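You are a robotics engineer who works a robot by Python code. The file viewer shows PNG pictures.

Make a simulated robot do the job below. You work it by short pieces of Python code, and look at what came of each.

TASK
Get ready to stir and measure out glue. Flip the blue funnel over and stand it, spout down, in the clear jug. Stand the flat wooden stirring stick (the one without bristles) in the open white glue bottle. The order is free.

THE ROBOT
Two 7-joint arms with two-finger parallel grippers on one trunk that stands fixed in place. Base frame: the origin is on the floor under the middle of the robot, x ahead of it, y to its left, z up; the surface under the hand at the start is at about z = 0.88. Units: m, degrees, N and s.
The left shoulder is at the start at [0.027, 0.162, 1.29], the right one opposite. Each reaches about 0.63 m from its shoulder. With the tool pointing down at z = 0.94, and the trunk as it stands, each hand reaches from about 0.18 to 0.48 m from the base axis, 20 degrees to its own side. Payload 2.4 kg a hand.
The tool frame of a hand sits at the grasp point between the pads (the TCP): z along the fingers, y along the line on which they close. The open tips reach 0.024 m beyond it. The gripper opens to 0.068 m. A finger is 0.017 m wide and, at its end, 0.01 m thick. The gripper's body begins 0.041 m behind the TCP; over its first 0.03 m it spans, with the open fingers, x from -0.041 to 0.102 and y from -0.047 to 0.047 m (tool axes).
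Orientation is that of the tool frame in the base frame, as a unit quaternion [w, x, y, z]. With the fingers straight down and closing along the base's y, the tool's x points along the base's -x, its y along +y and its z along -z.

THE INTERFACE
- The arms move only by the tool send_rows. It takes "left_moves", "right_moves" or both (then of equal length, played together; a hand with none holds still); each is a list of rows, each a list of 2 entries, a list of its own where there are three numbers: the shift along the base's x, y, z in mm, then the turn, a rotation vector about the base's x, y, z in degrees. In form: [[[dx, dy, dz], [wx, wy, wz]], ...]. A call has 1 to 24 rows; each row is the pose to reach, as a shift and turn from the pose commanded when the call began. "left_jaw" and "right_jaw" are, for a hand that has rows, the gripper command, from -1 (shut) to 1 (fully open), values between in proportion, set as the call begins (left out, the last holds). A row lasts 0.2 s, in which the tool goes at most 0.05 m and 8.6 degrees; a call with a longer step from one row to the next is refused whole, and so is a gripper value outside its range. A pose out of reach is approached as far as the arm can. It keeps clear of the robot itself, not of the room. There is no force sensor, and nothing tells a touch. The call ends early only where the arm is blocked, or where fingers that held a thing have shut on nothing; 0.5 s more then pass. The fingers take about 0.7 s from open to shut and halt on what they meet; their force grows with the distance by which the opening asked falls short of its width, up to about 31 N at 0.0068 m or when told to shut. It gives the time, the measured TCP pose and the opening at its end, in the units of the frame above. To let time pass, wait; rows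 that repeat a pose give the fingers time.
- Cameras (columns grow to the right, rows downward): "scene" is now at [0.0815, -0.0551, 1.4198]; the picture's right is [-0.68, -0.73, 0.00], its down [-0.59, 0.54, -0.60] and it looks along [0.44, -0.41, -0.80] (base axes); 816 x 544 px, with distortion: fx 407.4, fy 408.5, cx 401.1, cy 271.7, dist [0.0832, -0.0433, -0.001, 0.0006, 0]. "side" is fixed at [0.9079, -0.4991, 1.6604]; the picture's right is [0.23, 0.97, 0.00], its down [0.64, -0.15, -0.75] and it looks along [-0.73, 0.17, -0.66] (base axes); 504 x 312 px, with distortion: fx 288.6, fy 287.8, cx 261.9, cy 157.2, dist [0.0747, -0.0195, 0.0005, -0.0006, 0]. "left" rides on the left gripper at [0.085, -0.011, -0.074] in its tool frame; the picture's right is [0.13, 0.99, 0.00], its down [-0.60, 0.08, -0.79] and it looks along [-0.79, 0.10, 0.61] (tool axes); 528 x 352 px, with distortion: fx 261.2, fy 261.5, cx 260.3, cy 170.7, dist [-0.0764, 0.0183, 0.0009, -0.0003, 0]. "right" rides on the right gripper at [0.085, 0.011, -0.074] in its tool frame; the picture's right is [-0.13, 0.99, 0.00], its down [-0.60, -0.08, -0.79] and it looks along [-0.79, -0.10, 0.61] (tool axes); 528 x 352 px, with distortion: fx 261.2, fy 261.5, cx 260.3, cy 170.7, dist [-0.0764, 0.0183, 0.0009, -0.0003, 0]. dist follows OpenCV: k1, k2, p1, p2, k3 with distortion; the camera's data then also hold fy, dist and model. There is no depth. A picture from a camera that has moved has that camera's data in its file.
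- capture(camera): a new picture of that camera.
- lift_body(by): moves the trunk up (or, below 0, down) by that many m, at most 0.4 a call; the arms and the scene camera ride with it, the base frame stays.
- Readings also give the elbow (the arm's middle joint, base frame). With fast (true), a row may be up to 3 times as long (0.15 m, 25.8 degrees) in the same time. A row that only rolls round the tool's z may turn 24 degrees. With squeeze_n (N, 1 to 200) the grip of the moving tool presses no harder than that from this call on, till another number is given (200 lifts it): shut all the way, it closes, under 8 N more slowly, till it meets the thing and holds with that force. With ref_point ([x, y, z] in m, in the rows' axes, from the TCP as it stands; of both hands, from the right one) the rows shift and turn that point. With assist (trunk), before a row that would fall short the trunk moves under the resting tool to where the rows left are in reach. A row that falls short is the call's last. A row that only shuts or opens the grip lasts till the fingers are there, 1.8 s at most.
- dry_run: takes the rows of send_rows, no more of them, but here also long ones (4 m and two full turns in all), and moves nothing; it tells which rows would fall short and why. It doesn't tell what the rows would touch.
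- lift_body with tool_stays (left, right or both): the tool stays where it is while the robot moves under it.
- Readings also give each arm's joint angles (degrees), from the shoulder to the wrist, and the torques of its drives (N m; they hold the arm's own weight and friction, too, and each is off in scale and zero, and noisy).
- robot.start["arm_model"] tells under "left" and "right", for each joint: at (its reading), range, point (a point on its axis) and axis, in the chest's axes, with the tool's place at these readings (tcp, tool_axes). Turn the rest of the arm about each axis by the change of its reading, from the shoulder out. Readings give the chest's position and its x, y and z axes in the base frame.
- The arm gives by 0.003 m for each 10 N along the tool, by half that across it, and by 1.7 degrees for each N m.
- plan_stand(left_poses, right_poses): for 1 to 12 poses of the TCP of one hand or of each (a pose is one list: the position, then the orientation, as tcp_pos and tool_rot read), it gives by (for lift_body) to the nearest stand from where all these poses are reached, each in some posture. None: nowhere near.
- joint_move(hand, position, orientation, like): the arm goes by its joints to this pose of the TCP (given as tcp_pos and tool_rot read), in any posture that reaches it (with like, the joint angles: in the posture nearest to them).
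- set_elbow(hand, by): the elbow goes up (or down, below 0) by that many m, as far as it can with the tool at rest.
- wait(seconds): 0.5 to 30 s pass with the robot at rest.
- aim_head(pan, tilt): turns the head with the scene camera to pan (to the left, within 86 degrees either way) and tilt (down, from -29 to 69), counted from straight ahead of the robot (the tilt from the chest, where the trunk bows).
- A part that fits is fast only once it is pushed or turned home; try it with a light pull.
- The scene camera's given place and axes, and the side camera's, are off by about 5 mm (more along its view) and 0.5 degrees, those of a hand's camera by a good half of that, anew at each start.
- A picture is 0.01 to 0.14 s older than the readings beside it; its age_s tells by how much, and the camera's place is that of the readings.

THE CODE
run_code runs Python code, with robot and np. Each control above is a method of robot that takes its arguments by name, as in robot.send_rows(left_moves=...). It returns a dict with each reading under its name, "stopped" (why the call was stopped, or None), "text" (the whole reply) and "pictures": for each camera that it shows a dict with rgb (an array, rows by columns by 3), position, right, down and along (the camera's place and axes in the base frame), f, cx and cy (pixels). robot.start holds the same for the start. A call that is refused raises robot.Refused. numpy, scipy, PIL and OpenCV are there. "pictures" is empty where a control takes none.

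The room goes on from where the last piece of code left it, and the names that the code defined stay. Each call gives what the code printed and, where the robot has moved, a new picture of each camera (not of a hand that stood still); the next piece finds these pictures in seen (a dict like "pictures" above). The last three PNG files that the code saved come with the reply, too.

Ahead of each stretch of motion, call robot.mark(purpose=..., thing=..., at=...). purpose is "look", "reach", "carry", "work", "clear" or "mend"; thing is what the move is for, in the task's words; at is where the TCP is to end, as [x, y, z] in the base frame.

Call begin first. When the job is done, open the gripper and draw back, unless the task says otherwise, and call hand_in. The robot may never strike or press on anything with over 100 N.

Request:
begin()

```text
The code runs in /workdir/runs/start0.
time: 0.0
left_tcp_pos: [0.3237, -0.0614, 1.362]
left_tool_rot: [-0.002, -0.001, 1.0, 0.001]
left_grip_width: 0.068
left_joint angles: [126.2, -6.3, -79.0, 51.4, -65.3, 115.1, -113.3]
left_joint torques: [7.28, 2.69, 2.02, -1.08, 0.11, 0.09, 0.05]
left_elbow: [0.22, 0.1116, 1.4264]
right_tcp_pos: [0.2812, -0.3042, 1.3994]
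right_tool_rot: [-0.001, 0.0, 1.0, 0.001]
right_grip_width: 0.0678
right_joint angles: [-7.3, 136.5, 29.7, 74.7, 133.6, -112.4, 10.2]
right_joint torques: [3.87, 5.08, 2.41, -1.93, -0.01, -0.04, -0.02]
right_elbow: [0.0763, -0.3186, 1.4641]
trunk travel left (down, up): [-0.503, 0.347]
chest position: [0.0118, -0.0022, 1.2906]
chest axes: [[0.9995, 0.0001, -0.033], [0.0, 1.0, 0.0023], [0.033, -0.0022, 0.9995]]
head pan, tilt: [-42.7, 52.8]
at 0 s; pictures: scene, right, left, side
```

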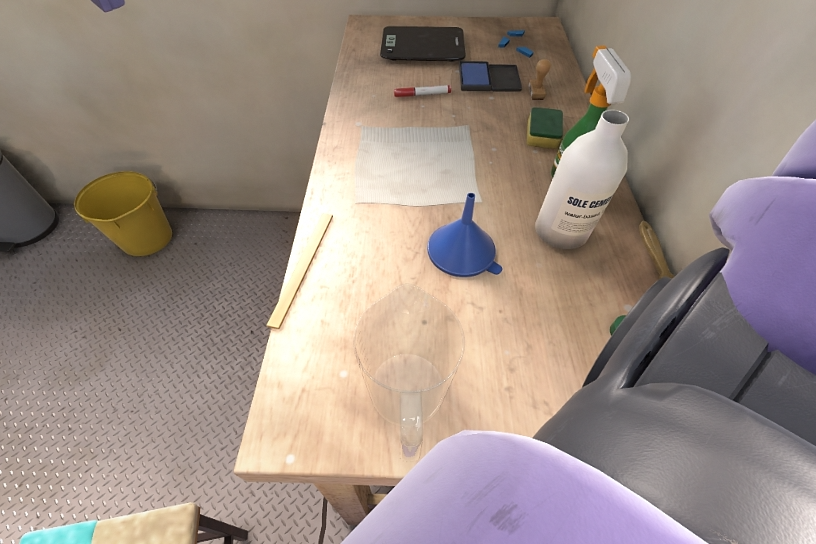

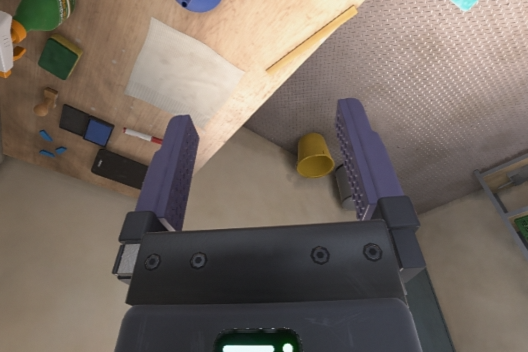

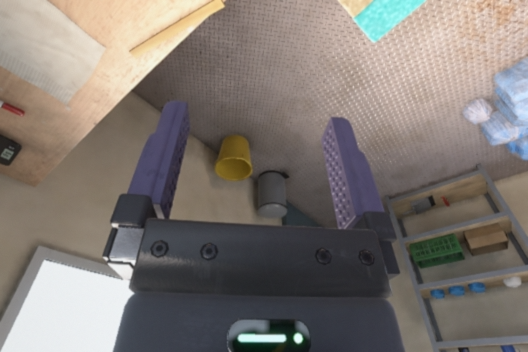

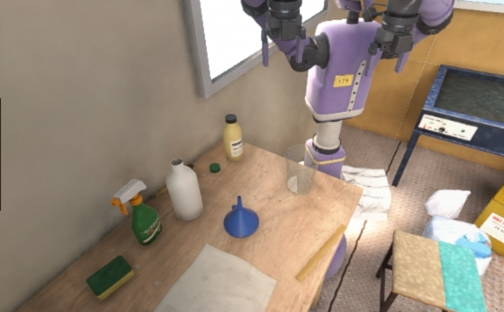

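```python
import cv2, json
from PIL import Image
s=robot.start
print(s.keys())
for k,p in s['pictures'].items():
    print(k,{a:(b if a!='rgb' else b.shape) for a,b in p.items()})
print(json.dumps(s['arm_model'],default=lambda x:np.array(x).tolist()))
def crop(p,box,sc,name):
    im=Image.fromarray(p['rgb'] if isinstance(p,dict) else p).crop(box)
    im=im.resize((int(im.width*sc),int(im.height*sc)),Image.BICUBIC); im.save(name)
P0=s['pictures']
crop(P0['scene'],(230,80,680,490),3,'a.png')
crop(P0['side'],(130,100,390,312),5,'b.png')
```

```text
dict_keys(['stopped', 'text', 'time', 'left_tcp_pos', 'left_tool_rot', 'left_grip_width', 'left_joint angles', 'left_joint torques', 'left_elbow', 'right_tcp_pos', 'right_tool_rot', 'right_grip_width', 'right_joint angles', 'right_joint torques', 'right_elbow', 'trunk travel left (down, up)', 'chest position', 'chest axes', 'head pan, tilt', 'pictures', 'arm_model'])
scene {'position': array([ 0.0815, -0.0551,  1.4198]), 'right': array([-0.6783, -0.7348,  0.001 ]), 'down': array([-0.5872,  0.5413, -0.6018]), 'along': array([ 0.4417, -0.4088, -0.7987]), 'f': 407.4, 'cx': 401.1, 'cy': 271.7, 'fy': 408.5, 'dist': array([ 0.0832, -0.0433, -0.001 ,  0.0006,  0.    ]), 'model': 'radial', 'age_s': 0.032, 'rgb': (544, 816, 3)}
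right {'position': array([ 0.1953, -0.2916,  1.4745]), 'right': array([0.1283, 0.9917, 0.0021]), 'down': array([ 0.6042, -0.0799,  0.7928]), 'along': array([ 0.7864, -0.1005, -0.6094]), 'f': 261.2, 'cx': 260.3, 'cy': 170.7, 'fy': 261.5, 'dist': array([-0.0764,  0.0183,  0.0009, -0.0003,  0.    ]), 'model': 'radial', 'age_s': 0.023, 'rgb': (352, 528, 3)}
left {'position': array([ 0.2379, -0.0734,  1.4378]), 'right': array([-1.300e-01,  9.915e-01, -2.000e-04]), 'down': array([0.6041, 0.0794, 0.7929]), 'along': array([ 0.7862,  0.103 , -0.6093]), 'f': 261.2, 'cx': 260.3, 'cy': 170.7, 'fy': 261.5, 'dist': array([-0.0764,  0.0183,  0.0009, -0.0003,  0.    ]), 'model': 'radial', 'age_s': 0.034, 'rgb': (352, 528, 3)}
side {'position': array([ 0.9079, -0.4991,  1.6604]), 'right': array([0.2289, 0.9734, 0.    ]), 'down': array([ 0.6417, -0.1509, -0.7519]), 'along': array([-0.7319,  0.1721, -0.6593]), 'f': 288.6, 'cx': 261.9, 'cy': 157.2, 'fy': 287.8, 'dist': array([ 0.0747, -0.0195,  0.0005, -0.0006,  0.    ]), 'model': 'radial', 'age_s': 0.045, 'rgb': (312, 504, 3)}
{"left": {"at": [126.19, -6.33, -79.05, 51.37, -65.27, 115.09, -113.31], "range": [[-66.0, 170.0], [-23.0, 147.0], [-147.0, 147.0], [2.0, 144.0], [-164.0, 164.0], [-115.0, 115.0], [-172.0, 172.0]], "point": [[0.015, 0.104, 0.0], [0.015, 0.1651, -0.0001], [0.0724, 0.1573, 0.0422], [0.2011, 0.1135, 0.1434], [0.245, 0.0686, 0.185], [0.2965, -0.0561, 0.251], [0.2985, -0.0563, 0.196]], "axis": [[-0.0001, -1.0, 0.0022], [-0.5935, 0.0019, 0.8048], [-0.7999, 0.109, -0.5902], [0.5658, -0.1907, -0.8022], [-0.3431, 0.8302, -0.4394], [0.9177, 0.396, 0.0317], [-0.0359, 0.0033, 0.9993]], "slides": [false, false, false, false, false, false, false], "tcp": [0.3025, -0.0566, 0.0851], "tool_axes": [[-0.9994, -0.0003, -0.0359], [-0.0001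, 1.0, -0.0033], [0.0359, -0.0033, -0.9993]]}, "right": {"at": [-7.27, 136.47, 29.68, 74.73, 133.56, -112.4, 10.22], "range": [[-66.0, 170.0], [-23.0, 147.0], [-147.0, 147.0], [2.0, 144.0], [-164.0, 164.0], [-115.0, 115.0], [-172.0, 172.0]], "point": [[0.015, -0.0982, 0.0004], [0.015, -0.1593, 0.0006], [0.0214, -0.2086, 0.0523], [0.06, -0.3143, 0.1791], [0.1193, -0.3224, 0.2249], [0.2537, -0.2975, 0.2869], [0.2557, -0.2977, 0.2319]], "axis": [[-0.0001, -1.0, 0.0022], [-0.9924, 0.0003, 0.1227], [0.0889, -0.6871, 0.7211], [-0.4179, 0.6314, 0.6532], [0.8956, 0.1658, 0.4128], [0.1776, -0.984, 0.0098], [0.0357, -0.0035, -0.9994]], "slides": [false, false, false, false, false, false, false], "tcp": [0.2597, -0.2981, 0.121], "tool_axes": [[-0.9994, -0.0005, -0.0357], [-0.0004, 1.0, -0.0035], [0.0357, -0.0035, -0.9994]]}}
at 0 s; pictures: a.png, b.png
```

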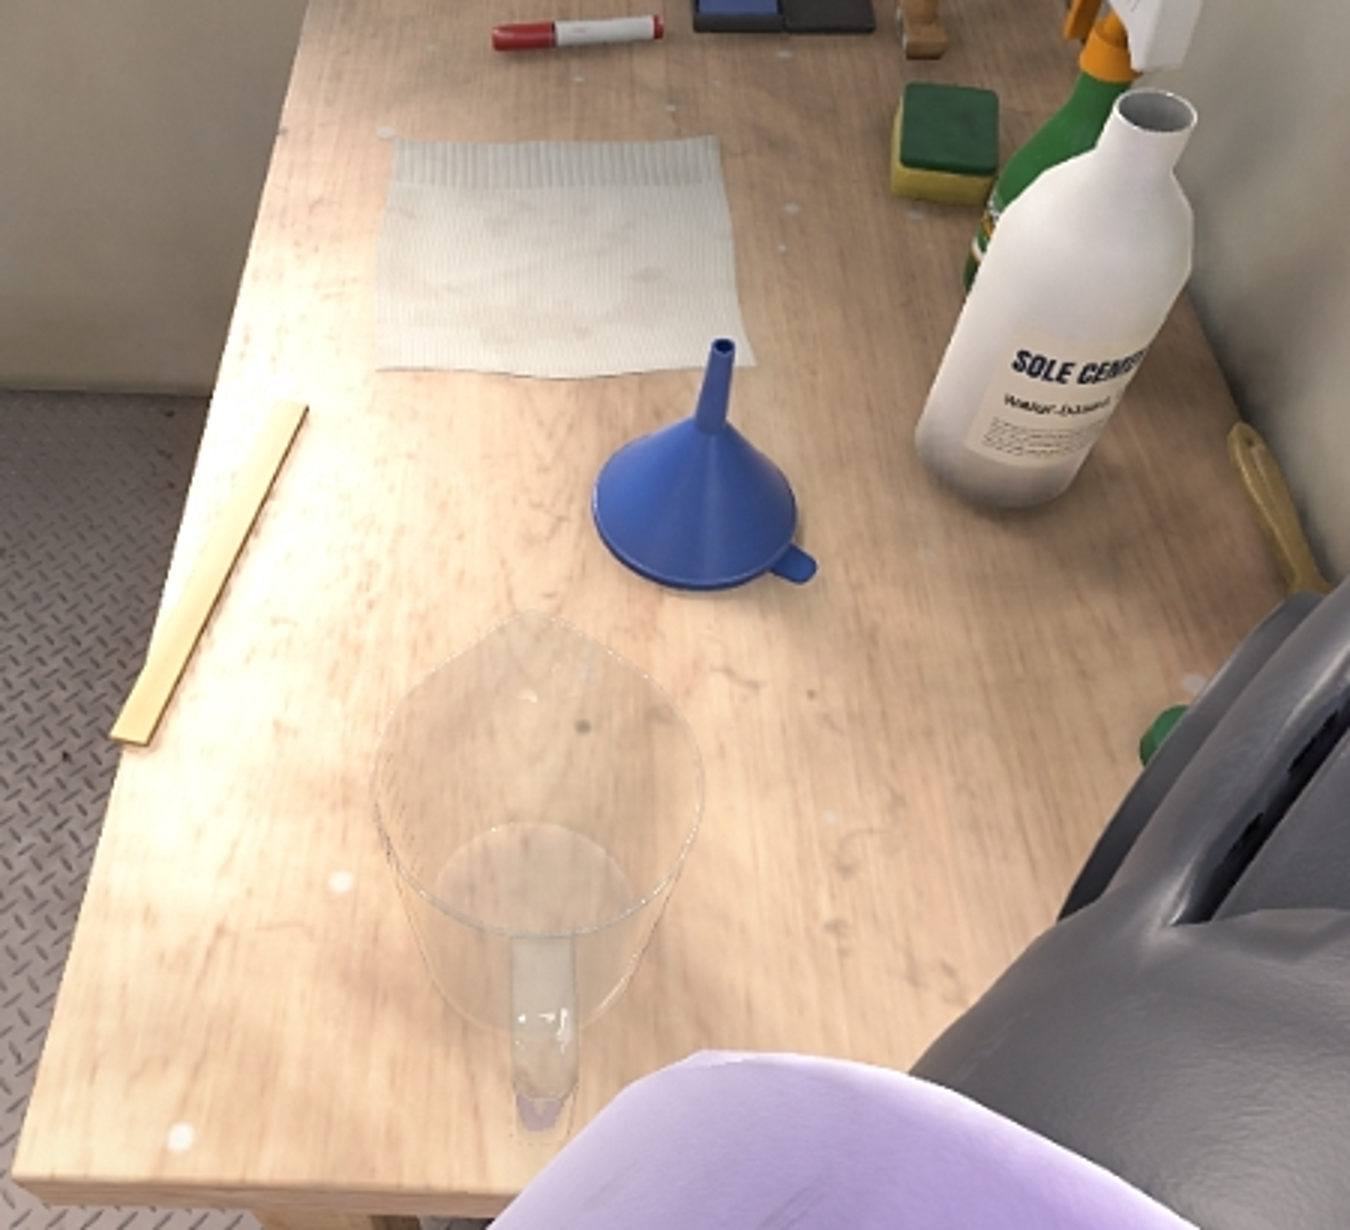

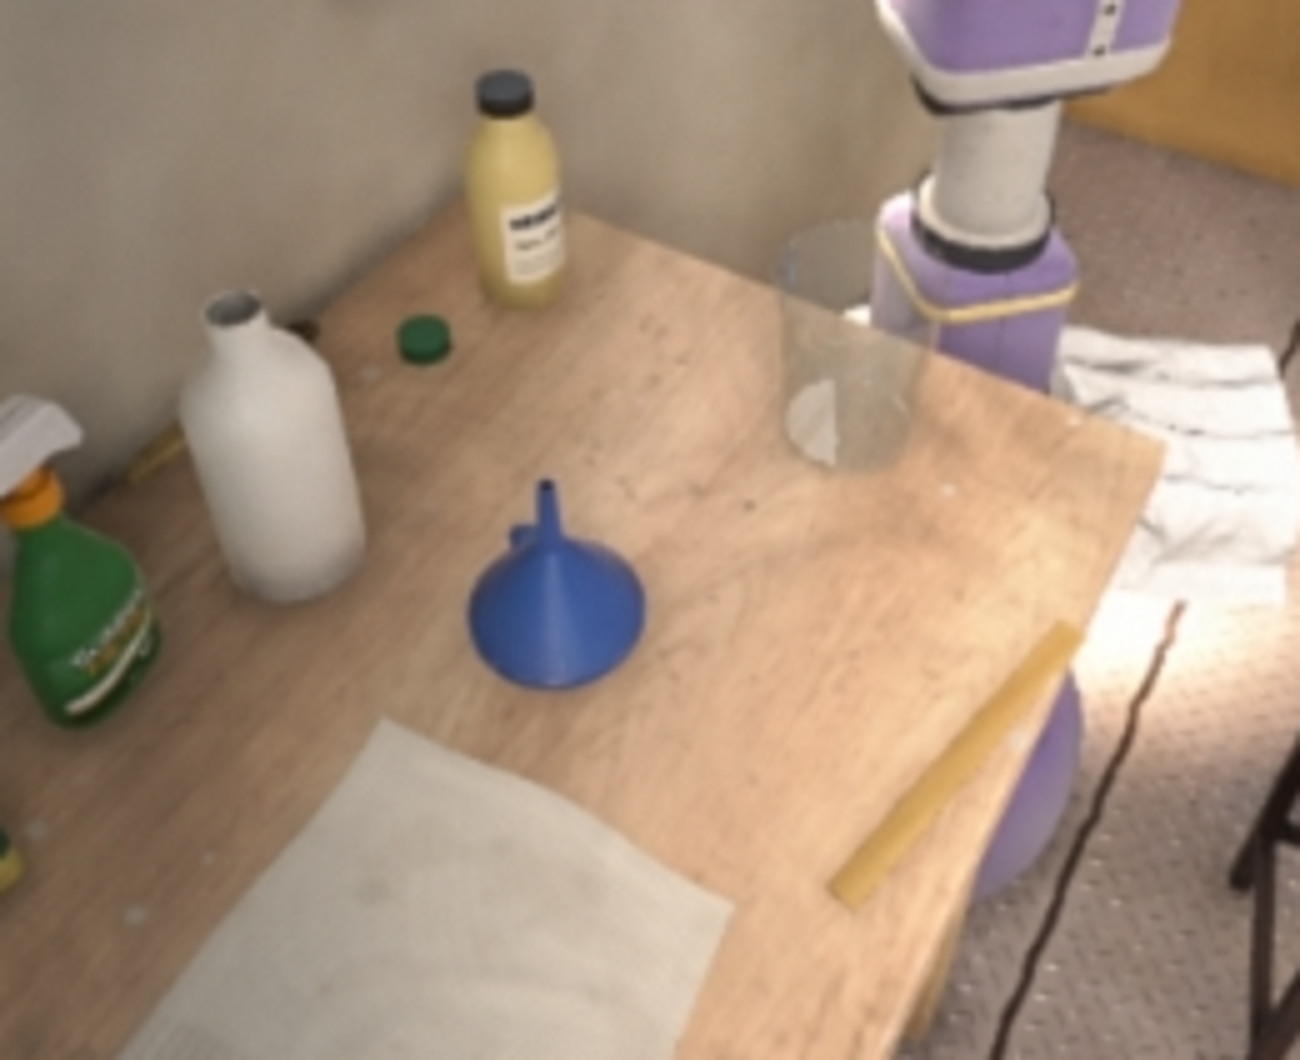

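```python
from scipy.spatial.transform import Rotation as Rot
from scipy.optimize import least_squares
np.set_printoptions(precision=4,suppress=True,linewidth=150)
def Kof(p): return np.array([[p['f'],0,p['cx']],[0,p['fy'],p['cy']],[0,0,1.]])
def Rof(p):
    M=np.array([p['right'],p['down'],p['along']]).T
    u,_,vt=np.linalg.svd(M); return u@vt
def ray(p,uv):
    n=cv2.undistortPointsIter(np.array([[uv]],float),Kof(p),np.array(p['dist']),None,None,(3,100,1e-9))[0,0]
    d=Rof(p)@np.array([n[0],n[1],1]); return np.array(p['position']),d/np.linalg.norm(d)
def onz(p,uv,z):
    o,d=ray(p,uv); return o+d*(z-o[2])/d[2]
def proj(p,X):
    X=np.atleast_2d(X); c=(X-p['position'])@Rof(p)
    return cv2.projectPoints(c,np.zeros(3),np.zeros(3),Kof(p),np.array(p['dist']))[0][:,0]
def tri(obs):
    A=np.zeros((3,3));b=np.zeros(3);rs=[]
    for p,uv in obs:
        o,d=ray(p,uv);M=np.eye(3)-np.outer(d,d);A+=M;b+=M@o;rs.append((o,M))
    X=np.linalg.solve(A,b); return X,[round(float(np.linalg.norm(M@(X-o))),4) for o,M in rs]
sc,sd=P0['scene'],P0['side']
A=lambda x,y:(230+(x+.5)/3-.5,80+(y+.5)/3-.5)
B=lambda x,y:(130+(x+.5)/5-.5,100+(y+.5)/5-.5)
pairs={'spout':(A(722,346),B(546,485)),'mouth':(A(1154,111),B(234,308)),'corner':(A(14,1177),B(1166,441)),
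'stickfar':(A(291,402),B(843,897)),'sticknear':(A(129,740),B(1071,628)),'cloth1':(A(756,365),B(385,718)),'cloth2':(A(375,369),B(735,908)),'dot':(A(342,882),B(948,490)),'dot2':(A(181,1137),B(1075,420)),'knot':(A(583,727),B(749,505)),'tab':(A(800,568),B(522,535))}
for k,(a,b) in pairs.items(): print(k,*tri([(sc,a),(sd,b)]), onz(sc,a,.88), onz(sd,b,.88))
crop(P0['right'],(100,0,400,150),4,'a.png')
crop(P0['left'],(0,0,300,150),4,'b.png')
```

```text
spout [ 0.3425 -0.4354  1.0093] [0.0009, 0.0009] [ 0.425  -0.5538  0.88  ] [ 0.2293 -0.4236  0.88  ]
mouth [ 0.2528 -0.5951  1.1043] [0.001, 0.001] [ 0.3748 -0.9758  0.88  ] [-0.0133 -0.6347  0.88  ]
corner [0.2941 0.017  0.886 ] [0.0014, 0.0014] [0.2958 0.0165 0.88  ] [0.2896 0.0225 0.88  ]
stickfar [ 0.5629 -0.3166  0.8895] [0.0003, 0.0003] [ 0.5717 -0.321   0.88  ] [ 0.5585 -0.3146  0.88  ]
sticknear [ 0.4297 -0.1198  0.8885] [0.0001, 0.0001] [ 0.4352 -0.1209  0.88  ] [ 0.4244 -0.1155  0.88  ]
cloth1 [ 0.3946 -0.5494  0.8874] [0.0001, 0.0001] [ 0.3989 -0.5564  0.88  ] [ 0.3898 -0.5498  0.88  ]
cloth2 [ 0.554  -0.3744  0.8859] [0.0006, 0.0006] [ 0.5595 -0.3774  0.88  ] [ 0.551  -0.3739  0.88  ]
dot [ 0.3022 -0.1512  0.8852] [0.0006, 0.0006] [ 0.3041 -0.1527  0.88  ] [ 0.2984 -0.1484  0.88  ]
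dot2 [ 0.2612 -0.0379  0.8872] [0.0016, 0.0016] [ 0.2629 -0.0392  0.88  ] [ 0.2557 -0.032   0.88  ]
knot [ 0.2844 -0.29    0.8854] [0.0001, 0.0001] [ 0.2865 -0.2923  0.88  ] [ 0.28   -0.2886  0.88  ]
tab [ 0.2748 -0.4473  0.8858] [0.0002, 0.0002] [ 0.277  -0.4514  0.88  ] [ 0.2699 -0.4471  0.88  ]
at 0 s; pictures: a.png, b.png
```

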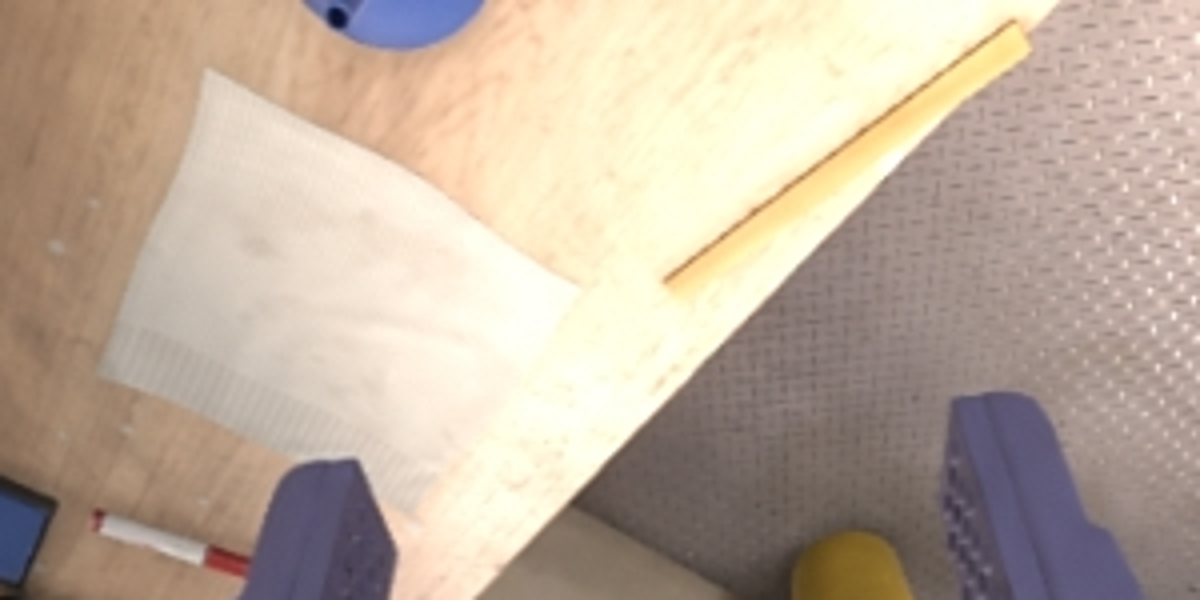

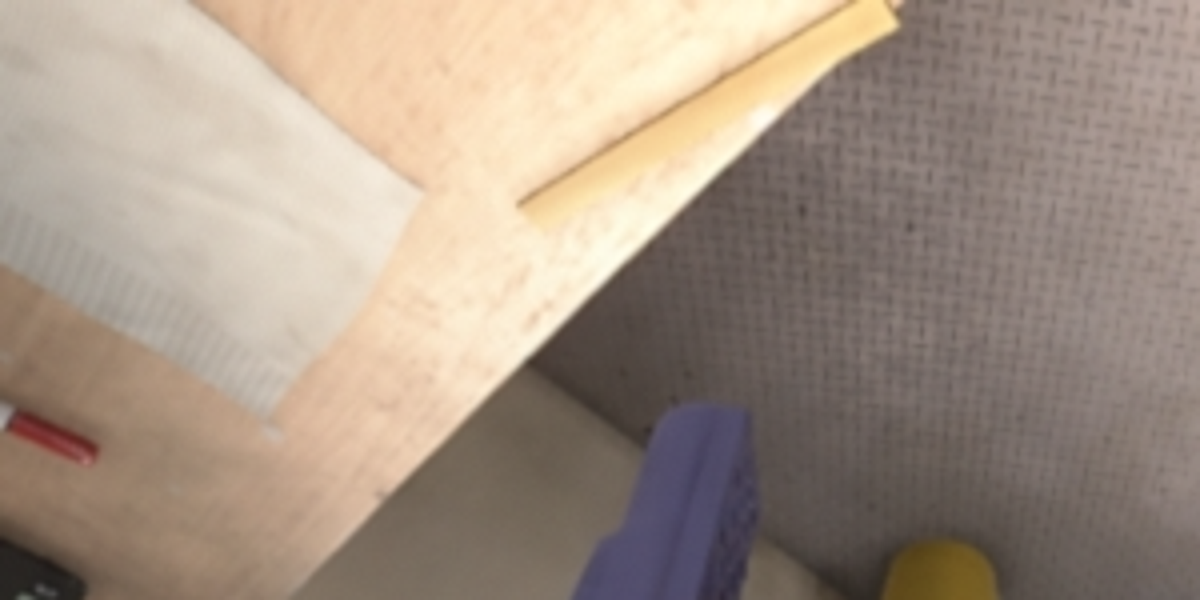

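```python
def cropc(p,box,sc_,name,gain=1.0):
    a=(p['rgb'] if isinstance(p,dict) else p)[box[1]:box[3],box[0]:box[2]].astype(float)
    m=a.mean((0,1)); a=np.clip((a-m)*gain+ (m if gain==1 else 140),0,255).astype(np.uint8)
    Image.fromarray(a).resize((int(a.shape[1]*sc_),int(a.shape[0]*sc_)),Image.BICUBIC).save(name)
def avg(cam,n=6):
    ps=[robot.capture(camera=cam)['pictures'][cam] for _ in range(n)]
    p=dict(ps[0]); p['rgb']=np.mean([q['rgb'] for q in ps],0).round().astype(np.uint8); return p
r=robot.capture(camera='side'); print(r['text'])
cropc(sc,(340,270,480,470),6,'a.png',2.5)
cropc(sd,(270,135,335,205),14,'b.png',2)
cropc(sc,(415,95,645,290),6,'c.png')
```

```text
taken
at 0 s; pictures: a.png, b.png, c.png
```

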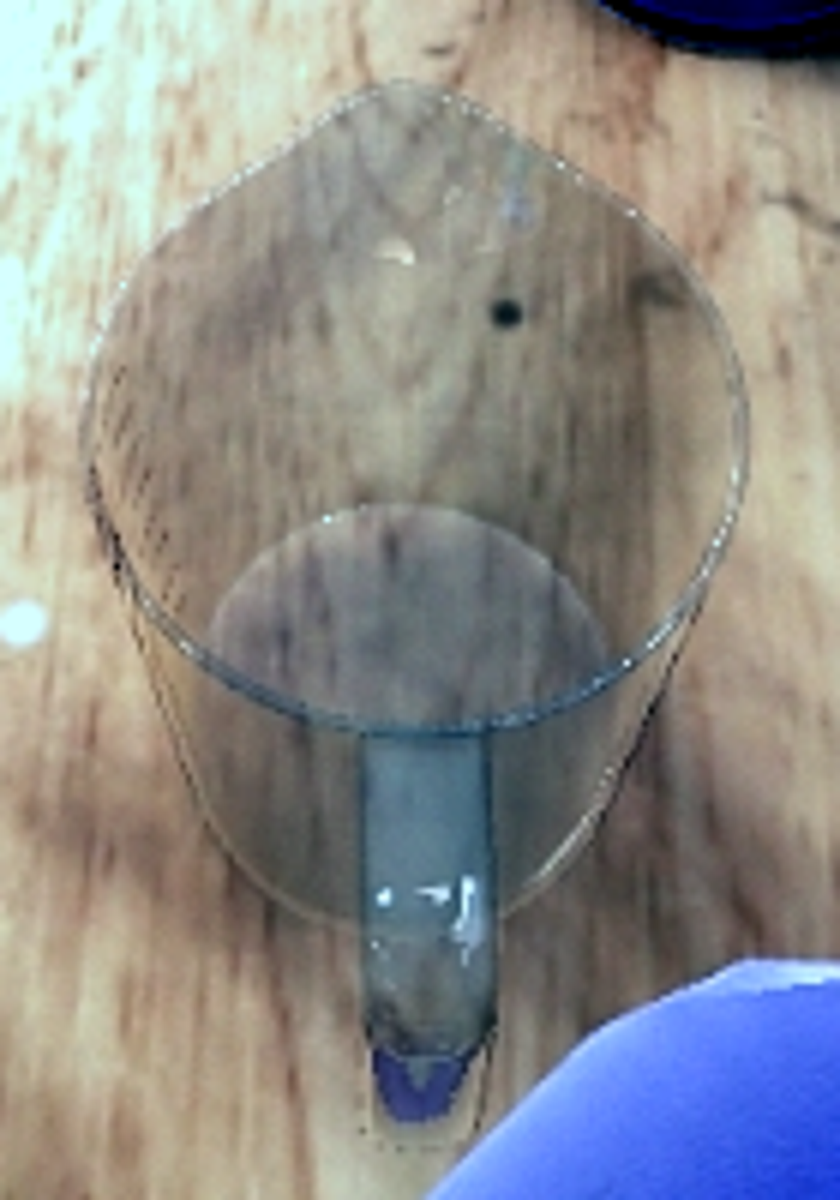

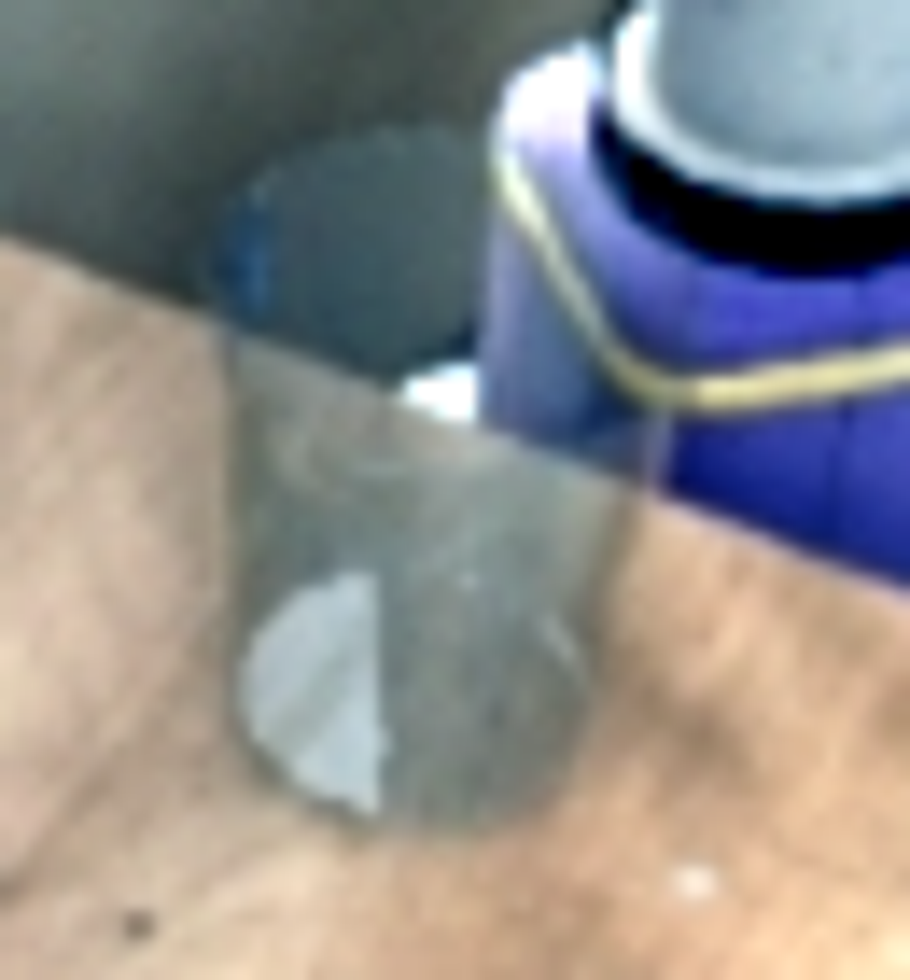

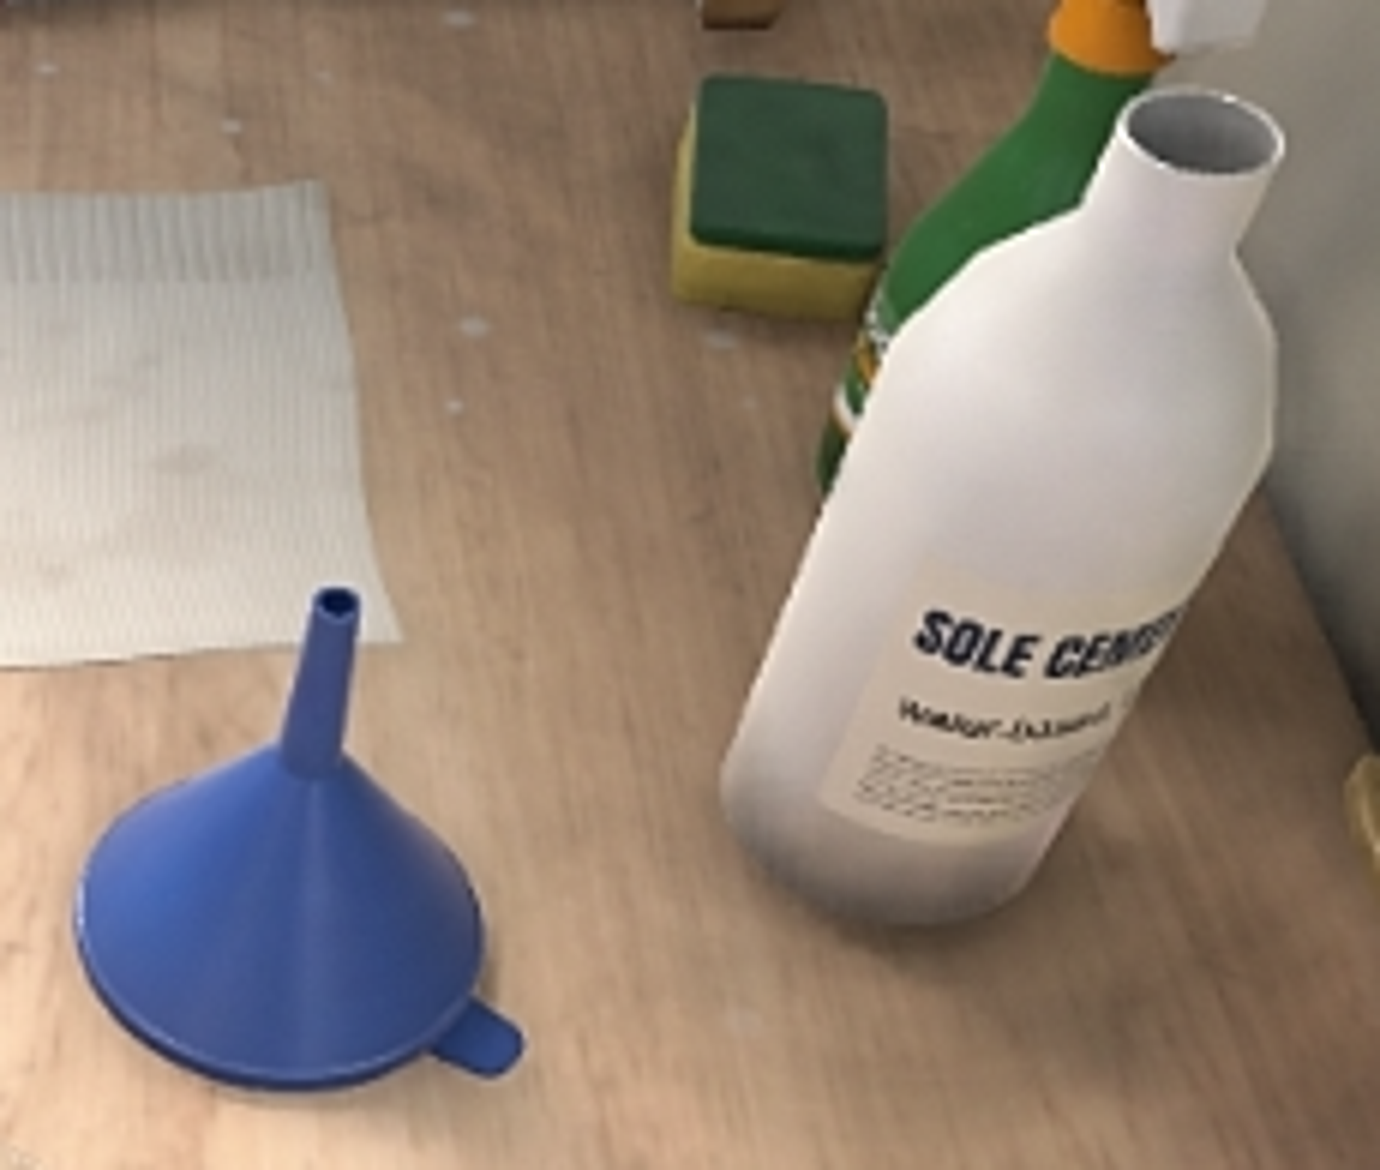

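```python
def U(box,s): return lambda x,y:(box[0]+(x+.5)/s-.5,box[1]+(y+.5)/s-.5)
def circ(P):
    P=np.array(P)[:,:2]; r=least_squares(lambda v:np.linalg.norm(P-v[:2],axis=1)-v[2],[*P.mean(0),.04]); return r.x,np.abs(r.fun).max()
a=U((340,270),6); b=U((270,135),14); c=U((415,95),6)
ZT=.885
jb=[(215,625),(260,555),(330,518),(410,504),(490,525),(560,570),(607,640)]
print('jug bottom inner',circ([onz(sc,a(*q),ZT+.003) for q in jb]))
jb2=[(200,820),(250,885),(320,922),(530,900),(590,835)]
print('jug bottom',circ([onz(sc,a(*q),ZT+.002) for q in jb+jb2]))
jr=[(122,290),(95,360),(86,450),(110,545),(185,648),(270,700),(360,727),(500,722),(628,664),(700,580),(738,470),(735,380),(700,290)]
for z in (1.0,1.01,1.02,1.03,1.04,1.05): print(z,circ([onz(sc,a(*q),z) for q in jr]), circ([onz(sd,b(*q),z) for q in [(205,270),(230,200),(300,145),(400,122),(480,135),(235,345),(300,430)]]))
print('side bottom',circ([onz(sd,b(*q),ZT+.002) for q in [(240,690),(270,620),(360,572),(270,770),(370,825),(470,830),(560,780),(590,690)]]))
fr=[(78,920),(90,970),(140,1025),(220,1065),(300,1075),(370,1062),(430,1030),(475,975),(483,930),(90,870)]
for z in (.885,.89,.895): print('funnel',z,circ([onz(sc,c(*q),z) for q in fr]))
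print('funnel low',circ([onz(sc,c(*q),ZT) for q in [(110,1012),(160,1055),(230,1085),(300,1092),(370,1080),(420,1058)]]))
print('tab',[onz(sc,c(*q),ZT+.002) for q in [(432,1052),(475,998),(522,1035),(490,1077),(516,1062)]])
print('tip',circ([onz(sc,c(*q),1.009) for q in [(314,603),(337,586),(361,603),(337,622)]]))
for z in (.95,.955,.96,.965): print('neck',z,circ([onz(sc,c(*q),z) for q in [(279,757),(290,773),(312,780),(333,773),(342,759)]]))
print('mouth in',circ([onz(sc,c(*q),1.104) for q in [(1127,122),(1150,98),(1195,93),(1250,110),(1277,145),(1255,168),(1210,173),(1160,158)]]))
print('mouth out',circ([onz(sc,c(*q),1.104) for q in [(1118,122),(1195,86),(1285,145),(1210,180)]]))
print('stick',[onz(sc,A(*q),.8885) for q in [(275,400),(308,404),(148,742),(110,737)]])
```

```text
jug bottom inner (array([ 0.2283, -0.2026,  0.0478]), np.float64(0.0009016032210777056))
jug bottom (array([ 0.2278, -0.2011,  0.0493]), np.float64(0.002064314791971264))
1.0 (array([ 0.2384, -0.2118,  0.0626]), np.float64(0.00034124285141180766)) (array([ 0.1968, -0.1855,  0.0657]), np.float64(0.0035258306864752523))
1.01 (array([ 0.2347, -0.2081,  0.0611]), np.float64(0.00033311415080108236)) (array([ 0.2076, -0.1902,  0.0647]), np.float64(0.003472441367133726))
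1.02 (array([ 0.231 , -0.2043,  0.0596]), np.float64(0.00032498545018412595)) (array([ 0.2183, -0.195 ,  0.0637]), np.float64(0.003419052047592727))
1.03 (array([ 0.2272, -0.2006,  0.0581]), np.float64(0.00031685674959661125)) (array([ 0.2291, -0.1997,  0.0627]), np.float64(0.0033656627274070913))
1.04 (array([ 0.2235, -0.1969,  0.0566]), np.float64(0.0003087280490113309)) (array([ 0.2399, -0.2045,  0.0617]), np.float64(0.0033122734083418856))
1.05 (array([ 0.2197, -0.1931,  0.0551]), np.float64(0.00030059934834033436)) (array([ 0.2506, -0.2092,  0.0607]), np.float64(0.00325888408779014))
side bottom (array([ 0.2278, -0.1992,  0.0463]), np.float64(0.0013035419991759764))
funnel 0.885 (array([ 0.3463, -0.4401,  0.0571]), np.float64(0.001297081086532939))
funnel 0.89 (array([ 0.3439, -0.4365,  0.0565]), np.float64(0.0012849542998415175))
funnel 0.895 (array([ 0.3414, -0.4329,  0.056 ]), np.float64(0.0012728275131611566))
funnel low (array([ 0.3428, -0.4358,  0.0572]), np.float64(0.00032186098548143277))
tab [array([ 0.284 , -0.4331,  0.887 ]), array([ 0.2881, -0.4563,  0.887 ]), array([ 0.2712, -0.4556,  0.887 ]), array([ 0.2679, -0.4381,  0.887 ]), array([ 0.2664, -0.4472,  0.887 ])]
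tip (array([ 0.3421, -0.4348,  0.006 ]), np.float64(0.00034743457521970236))
neck 0.95 (array([ 0.3455, -0.4402,  0.0082]), np.float64(0.00021770186051273642))
neck 0.955 (array([ 0.3426, -0.4361,  0.0082]), np.float64(0.00021538489765195352))
neck 0.96 (array([ 0.3398, -0.432 ,  0.0081]), np.float64(0.00021306793478428204))
neck 0.965 (array([ 0.337 , -0.4279,  0.008 ]), np.float64(0.00021075097192380272))
mouth in (array([ 0.2526, -0.5944,  0.0152]), np.float64(0.00033927440116875325))
mouth out (array([ 0.2528, -0.5943,  0.0175]), np.float64(0.00045648569614476636))
stick [array([ 0.5718, -0.3107,  0.8885]), array([ 0.5557, -0.3234,  0.8885]), array([ 0.4224, -0.126 ,  0.8885]), array([ 0.4373, -0.114 ,  0.8885])]
at 0 s; pictures: none, as the robot has not moved
```

```python
AM=s['arm_model']
def Rq(q): return Rot.from_quat([q[1],q[2],q[3],q[0]]).as_matrix()
def qR(R): q=Rot.from_matrix(R).as_quat(); return [float(q[3]),float(q[0]),float(q[1]),float(q[2])]
def rod(a,t):
    K=np.array([[0,-a[2],a[1]],[a[2],0,-a[0]],[-a[1],a[0],0]]); return np.eye(3)+np.sin(t)*K+(1-np.cos(t))*K@K
def fk(h,q,st=s,dz=0):
    m=AM[h]; R=np.array(st['chest axes']).T; t=np.array(st['chest position'])+[0,0,dz]; pts=[];ax=[]
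    for i in range(7):
        a=np.array(m['axis'][i]);a=a/np.linalg.norm(a);p=np.array(m['point'][i])
        pts.append(R@p+t);ax.append(R@a)
        Ri=rod(a,np.radians(q[i]-m['at'][i])); t=t+R@(p-Ri@p); R=R@Ri
    return R@np.array(m['tcp'])+t,R@np.array(m['tool_axes']).T,np.array(pts),np.array(ax)
for h in('left','right'): print(fk(h,s[h+'_joint angles'])[:3])
def az(a,e=0): a,e=np.radians([a,e]); return np.array([np.cos(a)*np.cos(e),np.sin(a)*np.cos(e),np.sin(e)])
def Rzx(z,x):
    z=np.array(z,float);z/=np.linalg.norm(z);x=np.array(x,float);x=x-z*(x@z);x/=np.linalg.norm(x); return np.array([x,np.cross(z,x),z]).T
UP=np.array([0,0,1.])
def rowsfrom(p0,R0,poses): return [[((np.array(p)-p0)*1000).tolist(),np.degrees(Rot.from_matrix(R@R0.T).as_rotvec()).tolist()] for p,R in poses]
pr,Rr=np.array(s['right_tcp_pos']),Rq(s['right_tool_rot']); pl,Rl=np.array(s['left_tcp_pos']),Rq(s['left_tool_rot'])
r=robot.dry_run(right_moves=rowsfrom(pr,Rr,[([.3425,-.4355,1.08],Rr),([.3425,-.4355,.985],Rr),([.3425,-.4355,1.1],Rr),([.33,-.22,1.17],Rzx(az(45),az(135)))]))
print(r)
print('table right edge',[onz(sc,q,ZT) for q in [(560,17),(625,175),(648,220)]],[onz(sd,B(*q),ZT) for q in [(460,200),(100,490)]])
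print('table left edge',[onz(sc,q,ZT) for q in [(349,16),(235,472)]])
```

```text
(array([ 0.3169, -0.0589,  1.3658]), array([[-1.0001, -0.0001,  0.0034],
       [-0.0002,  1.    , -0.0015],
       [-0.0034, -0.0014, -1.    ]]), array([[ 0.0268,  0.1018,  1.2903],
       [ 0.0268,  0.1629,  1.2904],
       [ 0.0856,  0.1551,  1.3308],
       [ 0.2175,  0.1111,  1.4276],
       [ 0.2627,  0.0662,  1.4677],
       [ 0.3163, -0.0587,  1.5318],
       [ 0.3165, -0.0588,  1.4767]]))
(array([ 0.2754, -0.3004,  1.4023]), array([[-1.0001, -0.0011,  0.0026],
       [-0.0011,  1.    , -0.0009],
       [-0.0026, -0.0008, -1.0001]]), array([[ 0.0268, -0.1004,  1.2903],
       [ 0.0268, -0.1615,  1.2903],
       [ 0.0349, -0.2109,  1.3417],
       [ 0.0778, -0.3168,  1.467 ],
       [ 0.1386, -0.325 ,  1.5108],
       [ 0.2749, -0.3002,  1.5684],
       [ 0.2751, -0.3002,  1.5133]]))
{'stopped': None, 'text': 'right hand would fall short: row 2, 3 (row 2: joint 1 at its end (1 is at the shoulder); short by 0.045 m and 0.0 degrees; another posture of the arm reaches the last pose; with assist the robot looks for a place from which the rows are in reach)', 'right hand would fall short': 'row 2, 3 (row 2: joint 1 at its end (1 is at the shoulder); short by 0.045 m and 0.0 degrees; another posture of the arm reaches the last pose; with assist the robot looks for a place from which the rows are in reach)', 'pictures': {}}
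table right edge [array([ 0.745 , -1.2994,  0.885 ]), array([ 0.2546, -0.8077,  0.885 ]), array([ 0.1651, -0.7269,  0.885 ])] [array([-0.1073, -0.4414,  0.885 ]), array([ 0.1655, -0.7254,  0.885 ])]
table left edge [array([ 1.1757, -0.8557,  0.885 ]), array([0.2932, 0.0153, 0.885 ])]
at 0 s; pictures: scene, side
```

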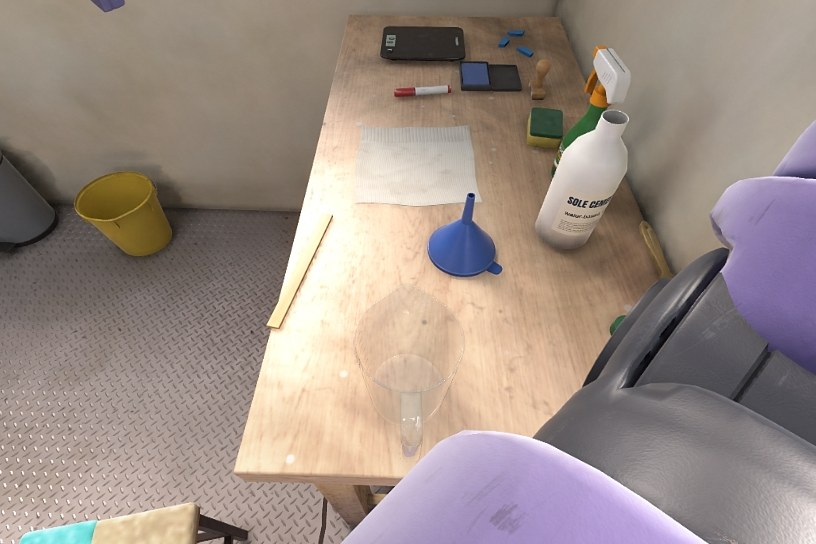

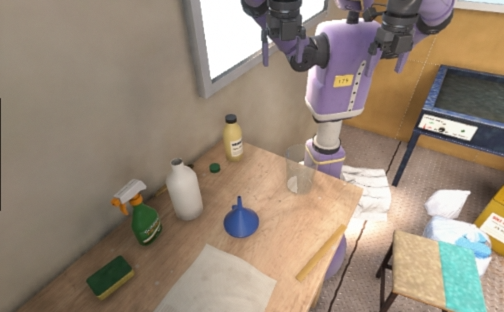

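```python
OFF={h:np.array(s[h+'_tcp_pos'])-fk(h,s[h+'_joint angles'])[0] for h in('left','right')}
LIM=np.array(AM['right']['range']); MID=LIM.mean(1); HALF=(LIM[:,1]-LIM[:,0])/2
def ik(h,p,R,q0,st=s,dz=0,it=60,center=0.0):
    q=np.array(q0,float); p=np.array(p)-OFF[h]
    for k in range(it):
        t,Rt,pts,ax=fk(h,q,st,dz)
        e=np.r_[p-t,0.2*Rot.from_matrix(R@Rt.T).as_rotvec()]
        if np.linalg.norm(e)<1e-4 and (center==0 or k>it-8): break
        J=np.vstack([np.cross(ax,t-pts).T,0.2*ax.T])
        w=np.ones(7)
        for _ in range(2):
            Jw=J*w; Jp=Jw.T@np.linalg.inv(Jw@Jw.T+1e-4*np.eye(6)); dq=np.degrees(Jp@e)
            hit=((q<=LIM[:,0])&(dq<0))|((q>=LIM[:,1])&(dq>0))
            if not hit.any(): break
            w[hit]=0
        if center and k<=it-8:
            n=np.linalg.svd(J)[2][-1]; g=-((q-MID)/HALF)**5
            dq+=n*(n@g)*center
        dq*=min(1,20/max(np.abs(dq).max(),1e-9)); q=np.clip(q+dq,LIM[:,0],LIM[:,1])
    return q,np.linalg.norm(e)
def marg(q): return np.minimum(q-LIM[:,0],LIM[:,1]-q).min()
rng=np.random.default_rng(0)
def sols(h,p,R,st=s,dz=0,n=14,show=True):
    out=[]
    for _ in range(n):
        q,e=ik(h,p,R,MID+HALF*rng.uniform(-.8,.8,7),st,dz,it=30)
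        if e>5e-3: continue
        q,e=ik(h,p,R,q,st,dz,it=40,center=25)
        if e<1e-3 and not any(np.abs(q-o).max()<30 for o in out): out.append(q)
    if show:
        for q in out: print('   ',q.round(0),'m',round(marg(q)),'elbow',fk(h,q,st,dz)[2][3].round(2))
    return out
import time;t0=time.time()
FC=np.array([.3425,-.4355,0]); JC=np.array([.2275,-.2006,0]); BC=np.array([.2527,-.5946,0])
dS=az(-55.9)
for dz in (0,-.1):
    print('dz',dz)
    for nm,h,p,R in [('pick top','right',FC+[0,0,.988],Rzx(-UP,az(180))),
       ('pick side30','right',FC+[0,0,.98],Rzx(az(-30,-30),UP)),
       ('pick side0','right',FC+[0,0,.98],Rzx(az(-20,0),UP)),
       ('HO right','right',[.33,-.22,1.17],Rzx(az(45),UP)),
       ('HO left','left',[.34,-.085,1.17],Rzx(az(-45),UP)),
       ('place','left',JC+az(90)*.087+[0,0,1.032],Rzx(az(-90),az(0))),
       ('stick','right',[.438,-.132,.91],Rzx(-UP,-dS)),
       ('bottle hi','right',BC-az(-60)*.022+[0,0,1.35],Rzx(az(-60),UP)),
       ('bottle lo','right',BC-az(-60)*.022+[0,0,1.118],Rzx(az(-60),UP))]:
        print(' ',nm); sols(h,p,R,dz=dz,n=10)
print(time.time()-t0)
```

```text
dz 0
  pick top
    [ 58.  64. -72.  55.  86. -72. -11.] m 43 elbow [ 0.14 -0.37  1.23]
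    [ 69.  12.  92.  55. -70. -80. -69.] m 35 elbow [ 0.24 -0.24  1.2 ]
    [  42.   59.  -40.   55. -112.   81.  167.] m 5 elbow [ 0.13 -0.36  1.2 ]
    [ 38.  56. -29.  55.  61. -85. -15.] m 30 elbow [ 0.13 -0.35  1.19]
  pick side30
    [ 28.  79. -74.  94. -22. -43. -54.] m 50 elbow [ 0.06 -0.39  1.23]
    [   7.    3.   48.   94. -158.   43.  -27.] m 6 elbow [ 0.06 -0.19  1.05]
    [ 34. -10.  82.  94.  20. -56. 112.] m 13 elbow [ 0.16 -0.15  1.09]
    [-10.  69. -24.  94. -18. -38. -75.] m 50 elbow [ 0.03 -0.38  1.19]
    [  2.  75. -42.  94. 160.  40. 115.] m 4 elbow [ 0.05 -0.39  1.21]
  pick side0
    [   6.    5.   55.   71.  -74.   37. -111.] m 28 elbow [ 0.06 -0.2   1.06]
    [ 22.  -2.  81.  71.  80. -56.  71.] m 21 elbow [ 0.12 -0.18  1.07]
    [ -8.  54. -27.  71.  87.  45. 160.] m 12 elbow [ 0.03 -0.35  1.14]
    [ -6.  57. -32.  71. -90. -48. -20.] m 60 elbow [ 0.03 -0.35  1.15]
  HO right
    [ -10.  103.  -29.  120. -120.  -44.   14.] m 24 elbow [ 0.06 -0.4   1.32]
    [ 123.   22.  147.  120.  -79. -108.    3.] m 0 elbow [ 0.22 -0.26  1.38]
    [ -9.  27.  30. 120. 104. -61. 125.] m 24 elbow [ 0.01 -0.28  1.08]
    [  29.   96.  -63.  120. -131.  -36.   22.] m 24 elbow [ 0.04 -0.4   1.3 ]
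    [  41.   96.  -74.  120.   47.   35. -156.] m 16 elbow [ 0.03 -0.4   1.29]
  HO left
    [  -1.  -11.  -28.  126. -157.   45.  -28.] m 7 elbow [0.04 0.11 1.06]
    [ 63.  29. -93. 126. 151.  52.  89.] m 13 elbow [0.22 0.26 1.18]
    [ -3. -15. -26. 126.  26. -47. 145.] m 8 elbow [0.03 0.09 1.06]
    [ 58.  29. -88. 126. -28. -50. -96.] m 18 elbow [0.21 0.26 1.17]
  place
    [  7.  17. -48.  99. -75.  42.   1.] m 40 elbow [0.07 0.21 1.06]
    [ 37.  29. -88.  99.  -6.  19. -48.] m 45 elbow [0.16 0.25 1.11]
    [ 27.  27. -74.  99. 142. -23. 158.] m 14 elbow [0.13 0.25 1.09]
  stick
    [ 50.  -4.   1.  29.  -4. -78.  60.] m 19 elbow [ 0.22 -0.14  1.15]
    [ 54.   5. -42.  29.  36. -74.  71.] m 27 elbow [ 0.23 -0.17  1.16]
  bottle hi
    [101.  11.  80. 112. -14. -64.  94.] m 32 elbow [ 0.25 -0.23  1.33]
    [ 60. 123. -60. 112.  14. -52. -85.] m 24 elbow [-0.06 -0.37  1.36]
    [ -31.   63.   72.  112.   14.  -64. -137.] m 32 elbow [-0.01 -0.39  1.21]
  bottle lo
    [ 32.  99. -85.  99. -24. -73. -32.] m 42 elbow [ 0.02 -0.4   1.3 ]
    [ 42.   5.  93.  99.  40. -42. 102.] m 28 elbow [ 0.18 -0.21  1.11]
    [-27.  38.  39.  99. 142.  36.  83.] m 22 elbow [-0.04 -0.32  1.12]
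    [  38.    5.   90.   99. -141.   39.  -73.] m 23 elbow [ 0.17 -0.21  1.1 ]
    [-27.  37.  40.  99. -38. -36. -98.] m 39 elbow [-0.04 -0.32  1.12]
dz -0.1
  pick top
    [-51. 137. -11.  67. -19.  52. 150.] m 10 elbow [ 0.18 -0.33  1.27]
    [  53.   68.  -40.   67. -108.   97.  172.] m 0 elbow [ 0.12 -0.38  1.14]
    [ 89.   9.  95.  67. -89. -85. -76.] m 30 elbow [ 0.26 -0.22  1.18]
    [ 75.  73. -74.  67.  86. -87.  -6.] m 28 elbow [ 0.12 -0.38  1.17]
  pick side30
    [ 61. -12.  93. 113.  -1. -75. 103.] m 11 elbow [ 0.23 -0.14  1.07]
    [  -8.   30.   32.  113. -161.   58.   17.] m 3 elbow [ 0.01 -0.29  0.99]
    [ -53.  146.  -30.  113.  161.   56. -170.] m 1 elbow [ 0.2  -0.31  1.28]
    [ 46.  95. -79. 113.  -1. -43. -72.] m 31 elbow [ 0.03 -0.4   1.19]
    [ 106.    9.  134.  113.  164.   67. -134.] m 0 elbow [ 0.26 -0.22  1.23]
  pick side0
    [  9.  87. -59. 100. -59. -61. -29.] m 44 elbow [ 0.04 -0.4   1.16]
    [  9.  -0.  59. 100.  68. -43. 111.] m 23 elbow [ 0.07 -0.18  0.95]
    [-24.  37.  23. 100. -65.  -8. -73.] m 42 elbow [-0.03 -0.31  1.01]
    [  -3.    9.   47.  100. -108.   27.  -59.] m 32 elbow [ 0.03 -0.22  0.96]
  HO right
    [  12.  120.  -37.  128. -115.  -42.   29.] m 16 elbow [ 0.03 -0.38  1.3 ]
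    [ 149.   14.  138.  128.   96.  101. -161.] m 9 elbow [ 0.17 -0.24  1.37]
    [ 134.  108. -128.  128.  150.  -24.  114.] m 14 elbow [-0.   -0.39  1.14]
    [ -1.  43.  33. 128. -76.  56. -30.] m 16 elbow [ 0.04 -0.34  1.02]
    [  90.  104.  -93.  128.    8.   21. -101.] m 16 elbow [-0.   -0.4   1.19]
    [-18.  59.  36. 128. 120. -37. 140.] m 16 elbow [ 0.01 -0.37  1.08]
  HO left
    [ 80.  28. -84. 134.  -3. -60. -98.] m 10 elbow [0.25 0.25 1.15]
    [ 16. -22. -28. 134.  12. -70. 163.] m 1 elbow [0.1  0.06 0.99]
  place
    [  21.   25.  -54.  122.   86.  -32. -140.] m 22 elbow [0.12 0.24 0.98]
    [ 53.  34. -90. 122.   5.   2. -43.] m 22 elbow [0.19 0.27 1.06]
  stick
    [ 79.  25. -95.  62. -96.  76. -86.] m 39 elbow [ 0.25 -0.24  1.14]
    [ 70.  24. -78.  62.  72. -83.  92.] m 32 elbow [ 0.24 -0.24  1.11]
  bottle hi
    [120.   9.  71. 100. 144.  56. -80.] m 20 elbow [ 0.23 -0.22  1.31]
    [  56.  120.  -34.  100. -144.   55.   66.] m 20 elbow [-0.05 -0.38  1.27]
    [  53.  122.  -34.  100.   37.  -53. -112.] m 25 elbow [-0.05 -0.37  1.28]
    [ -16.   80.   74.  100. -157.   74.   30.] m 7 elbow [ 0.03 -0.4   1.17]
  bottle lo
    [ 59. 114. -88. 111. -16. -62. -55.] m 33 elbow [-0.04 -0.39  1.23]
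    [  53.    9.   84.  111. -164.   55.  -61.] m 0 elbow [ 0.21 -0.23  1.05]
    [ 89.  12. 105. 111.  14. -65.  76.] m 33 elbow [ 0.25 -0.24  1.17]
    [ -32.   46.   54.  111.  -11.  -48. -118.] m 33 elbow [-0.04 -0.35  1.06]
    [ 18. 119. -65. 111. -13. -67. -33.] m 28 elbow [ 0.01 -0.38  1.29]
    [ 78. 115. -99. 111. 164.  59. 116.] m 0 elbow [-0.05 -0.39  1.2 ]
1.7945215702056885
at 0 s; pictures: none, as the robot has not moved
```

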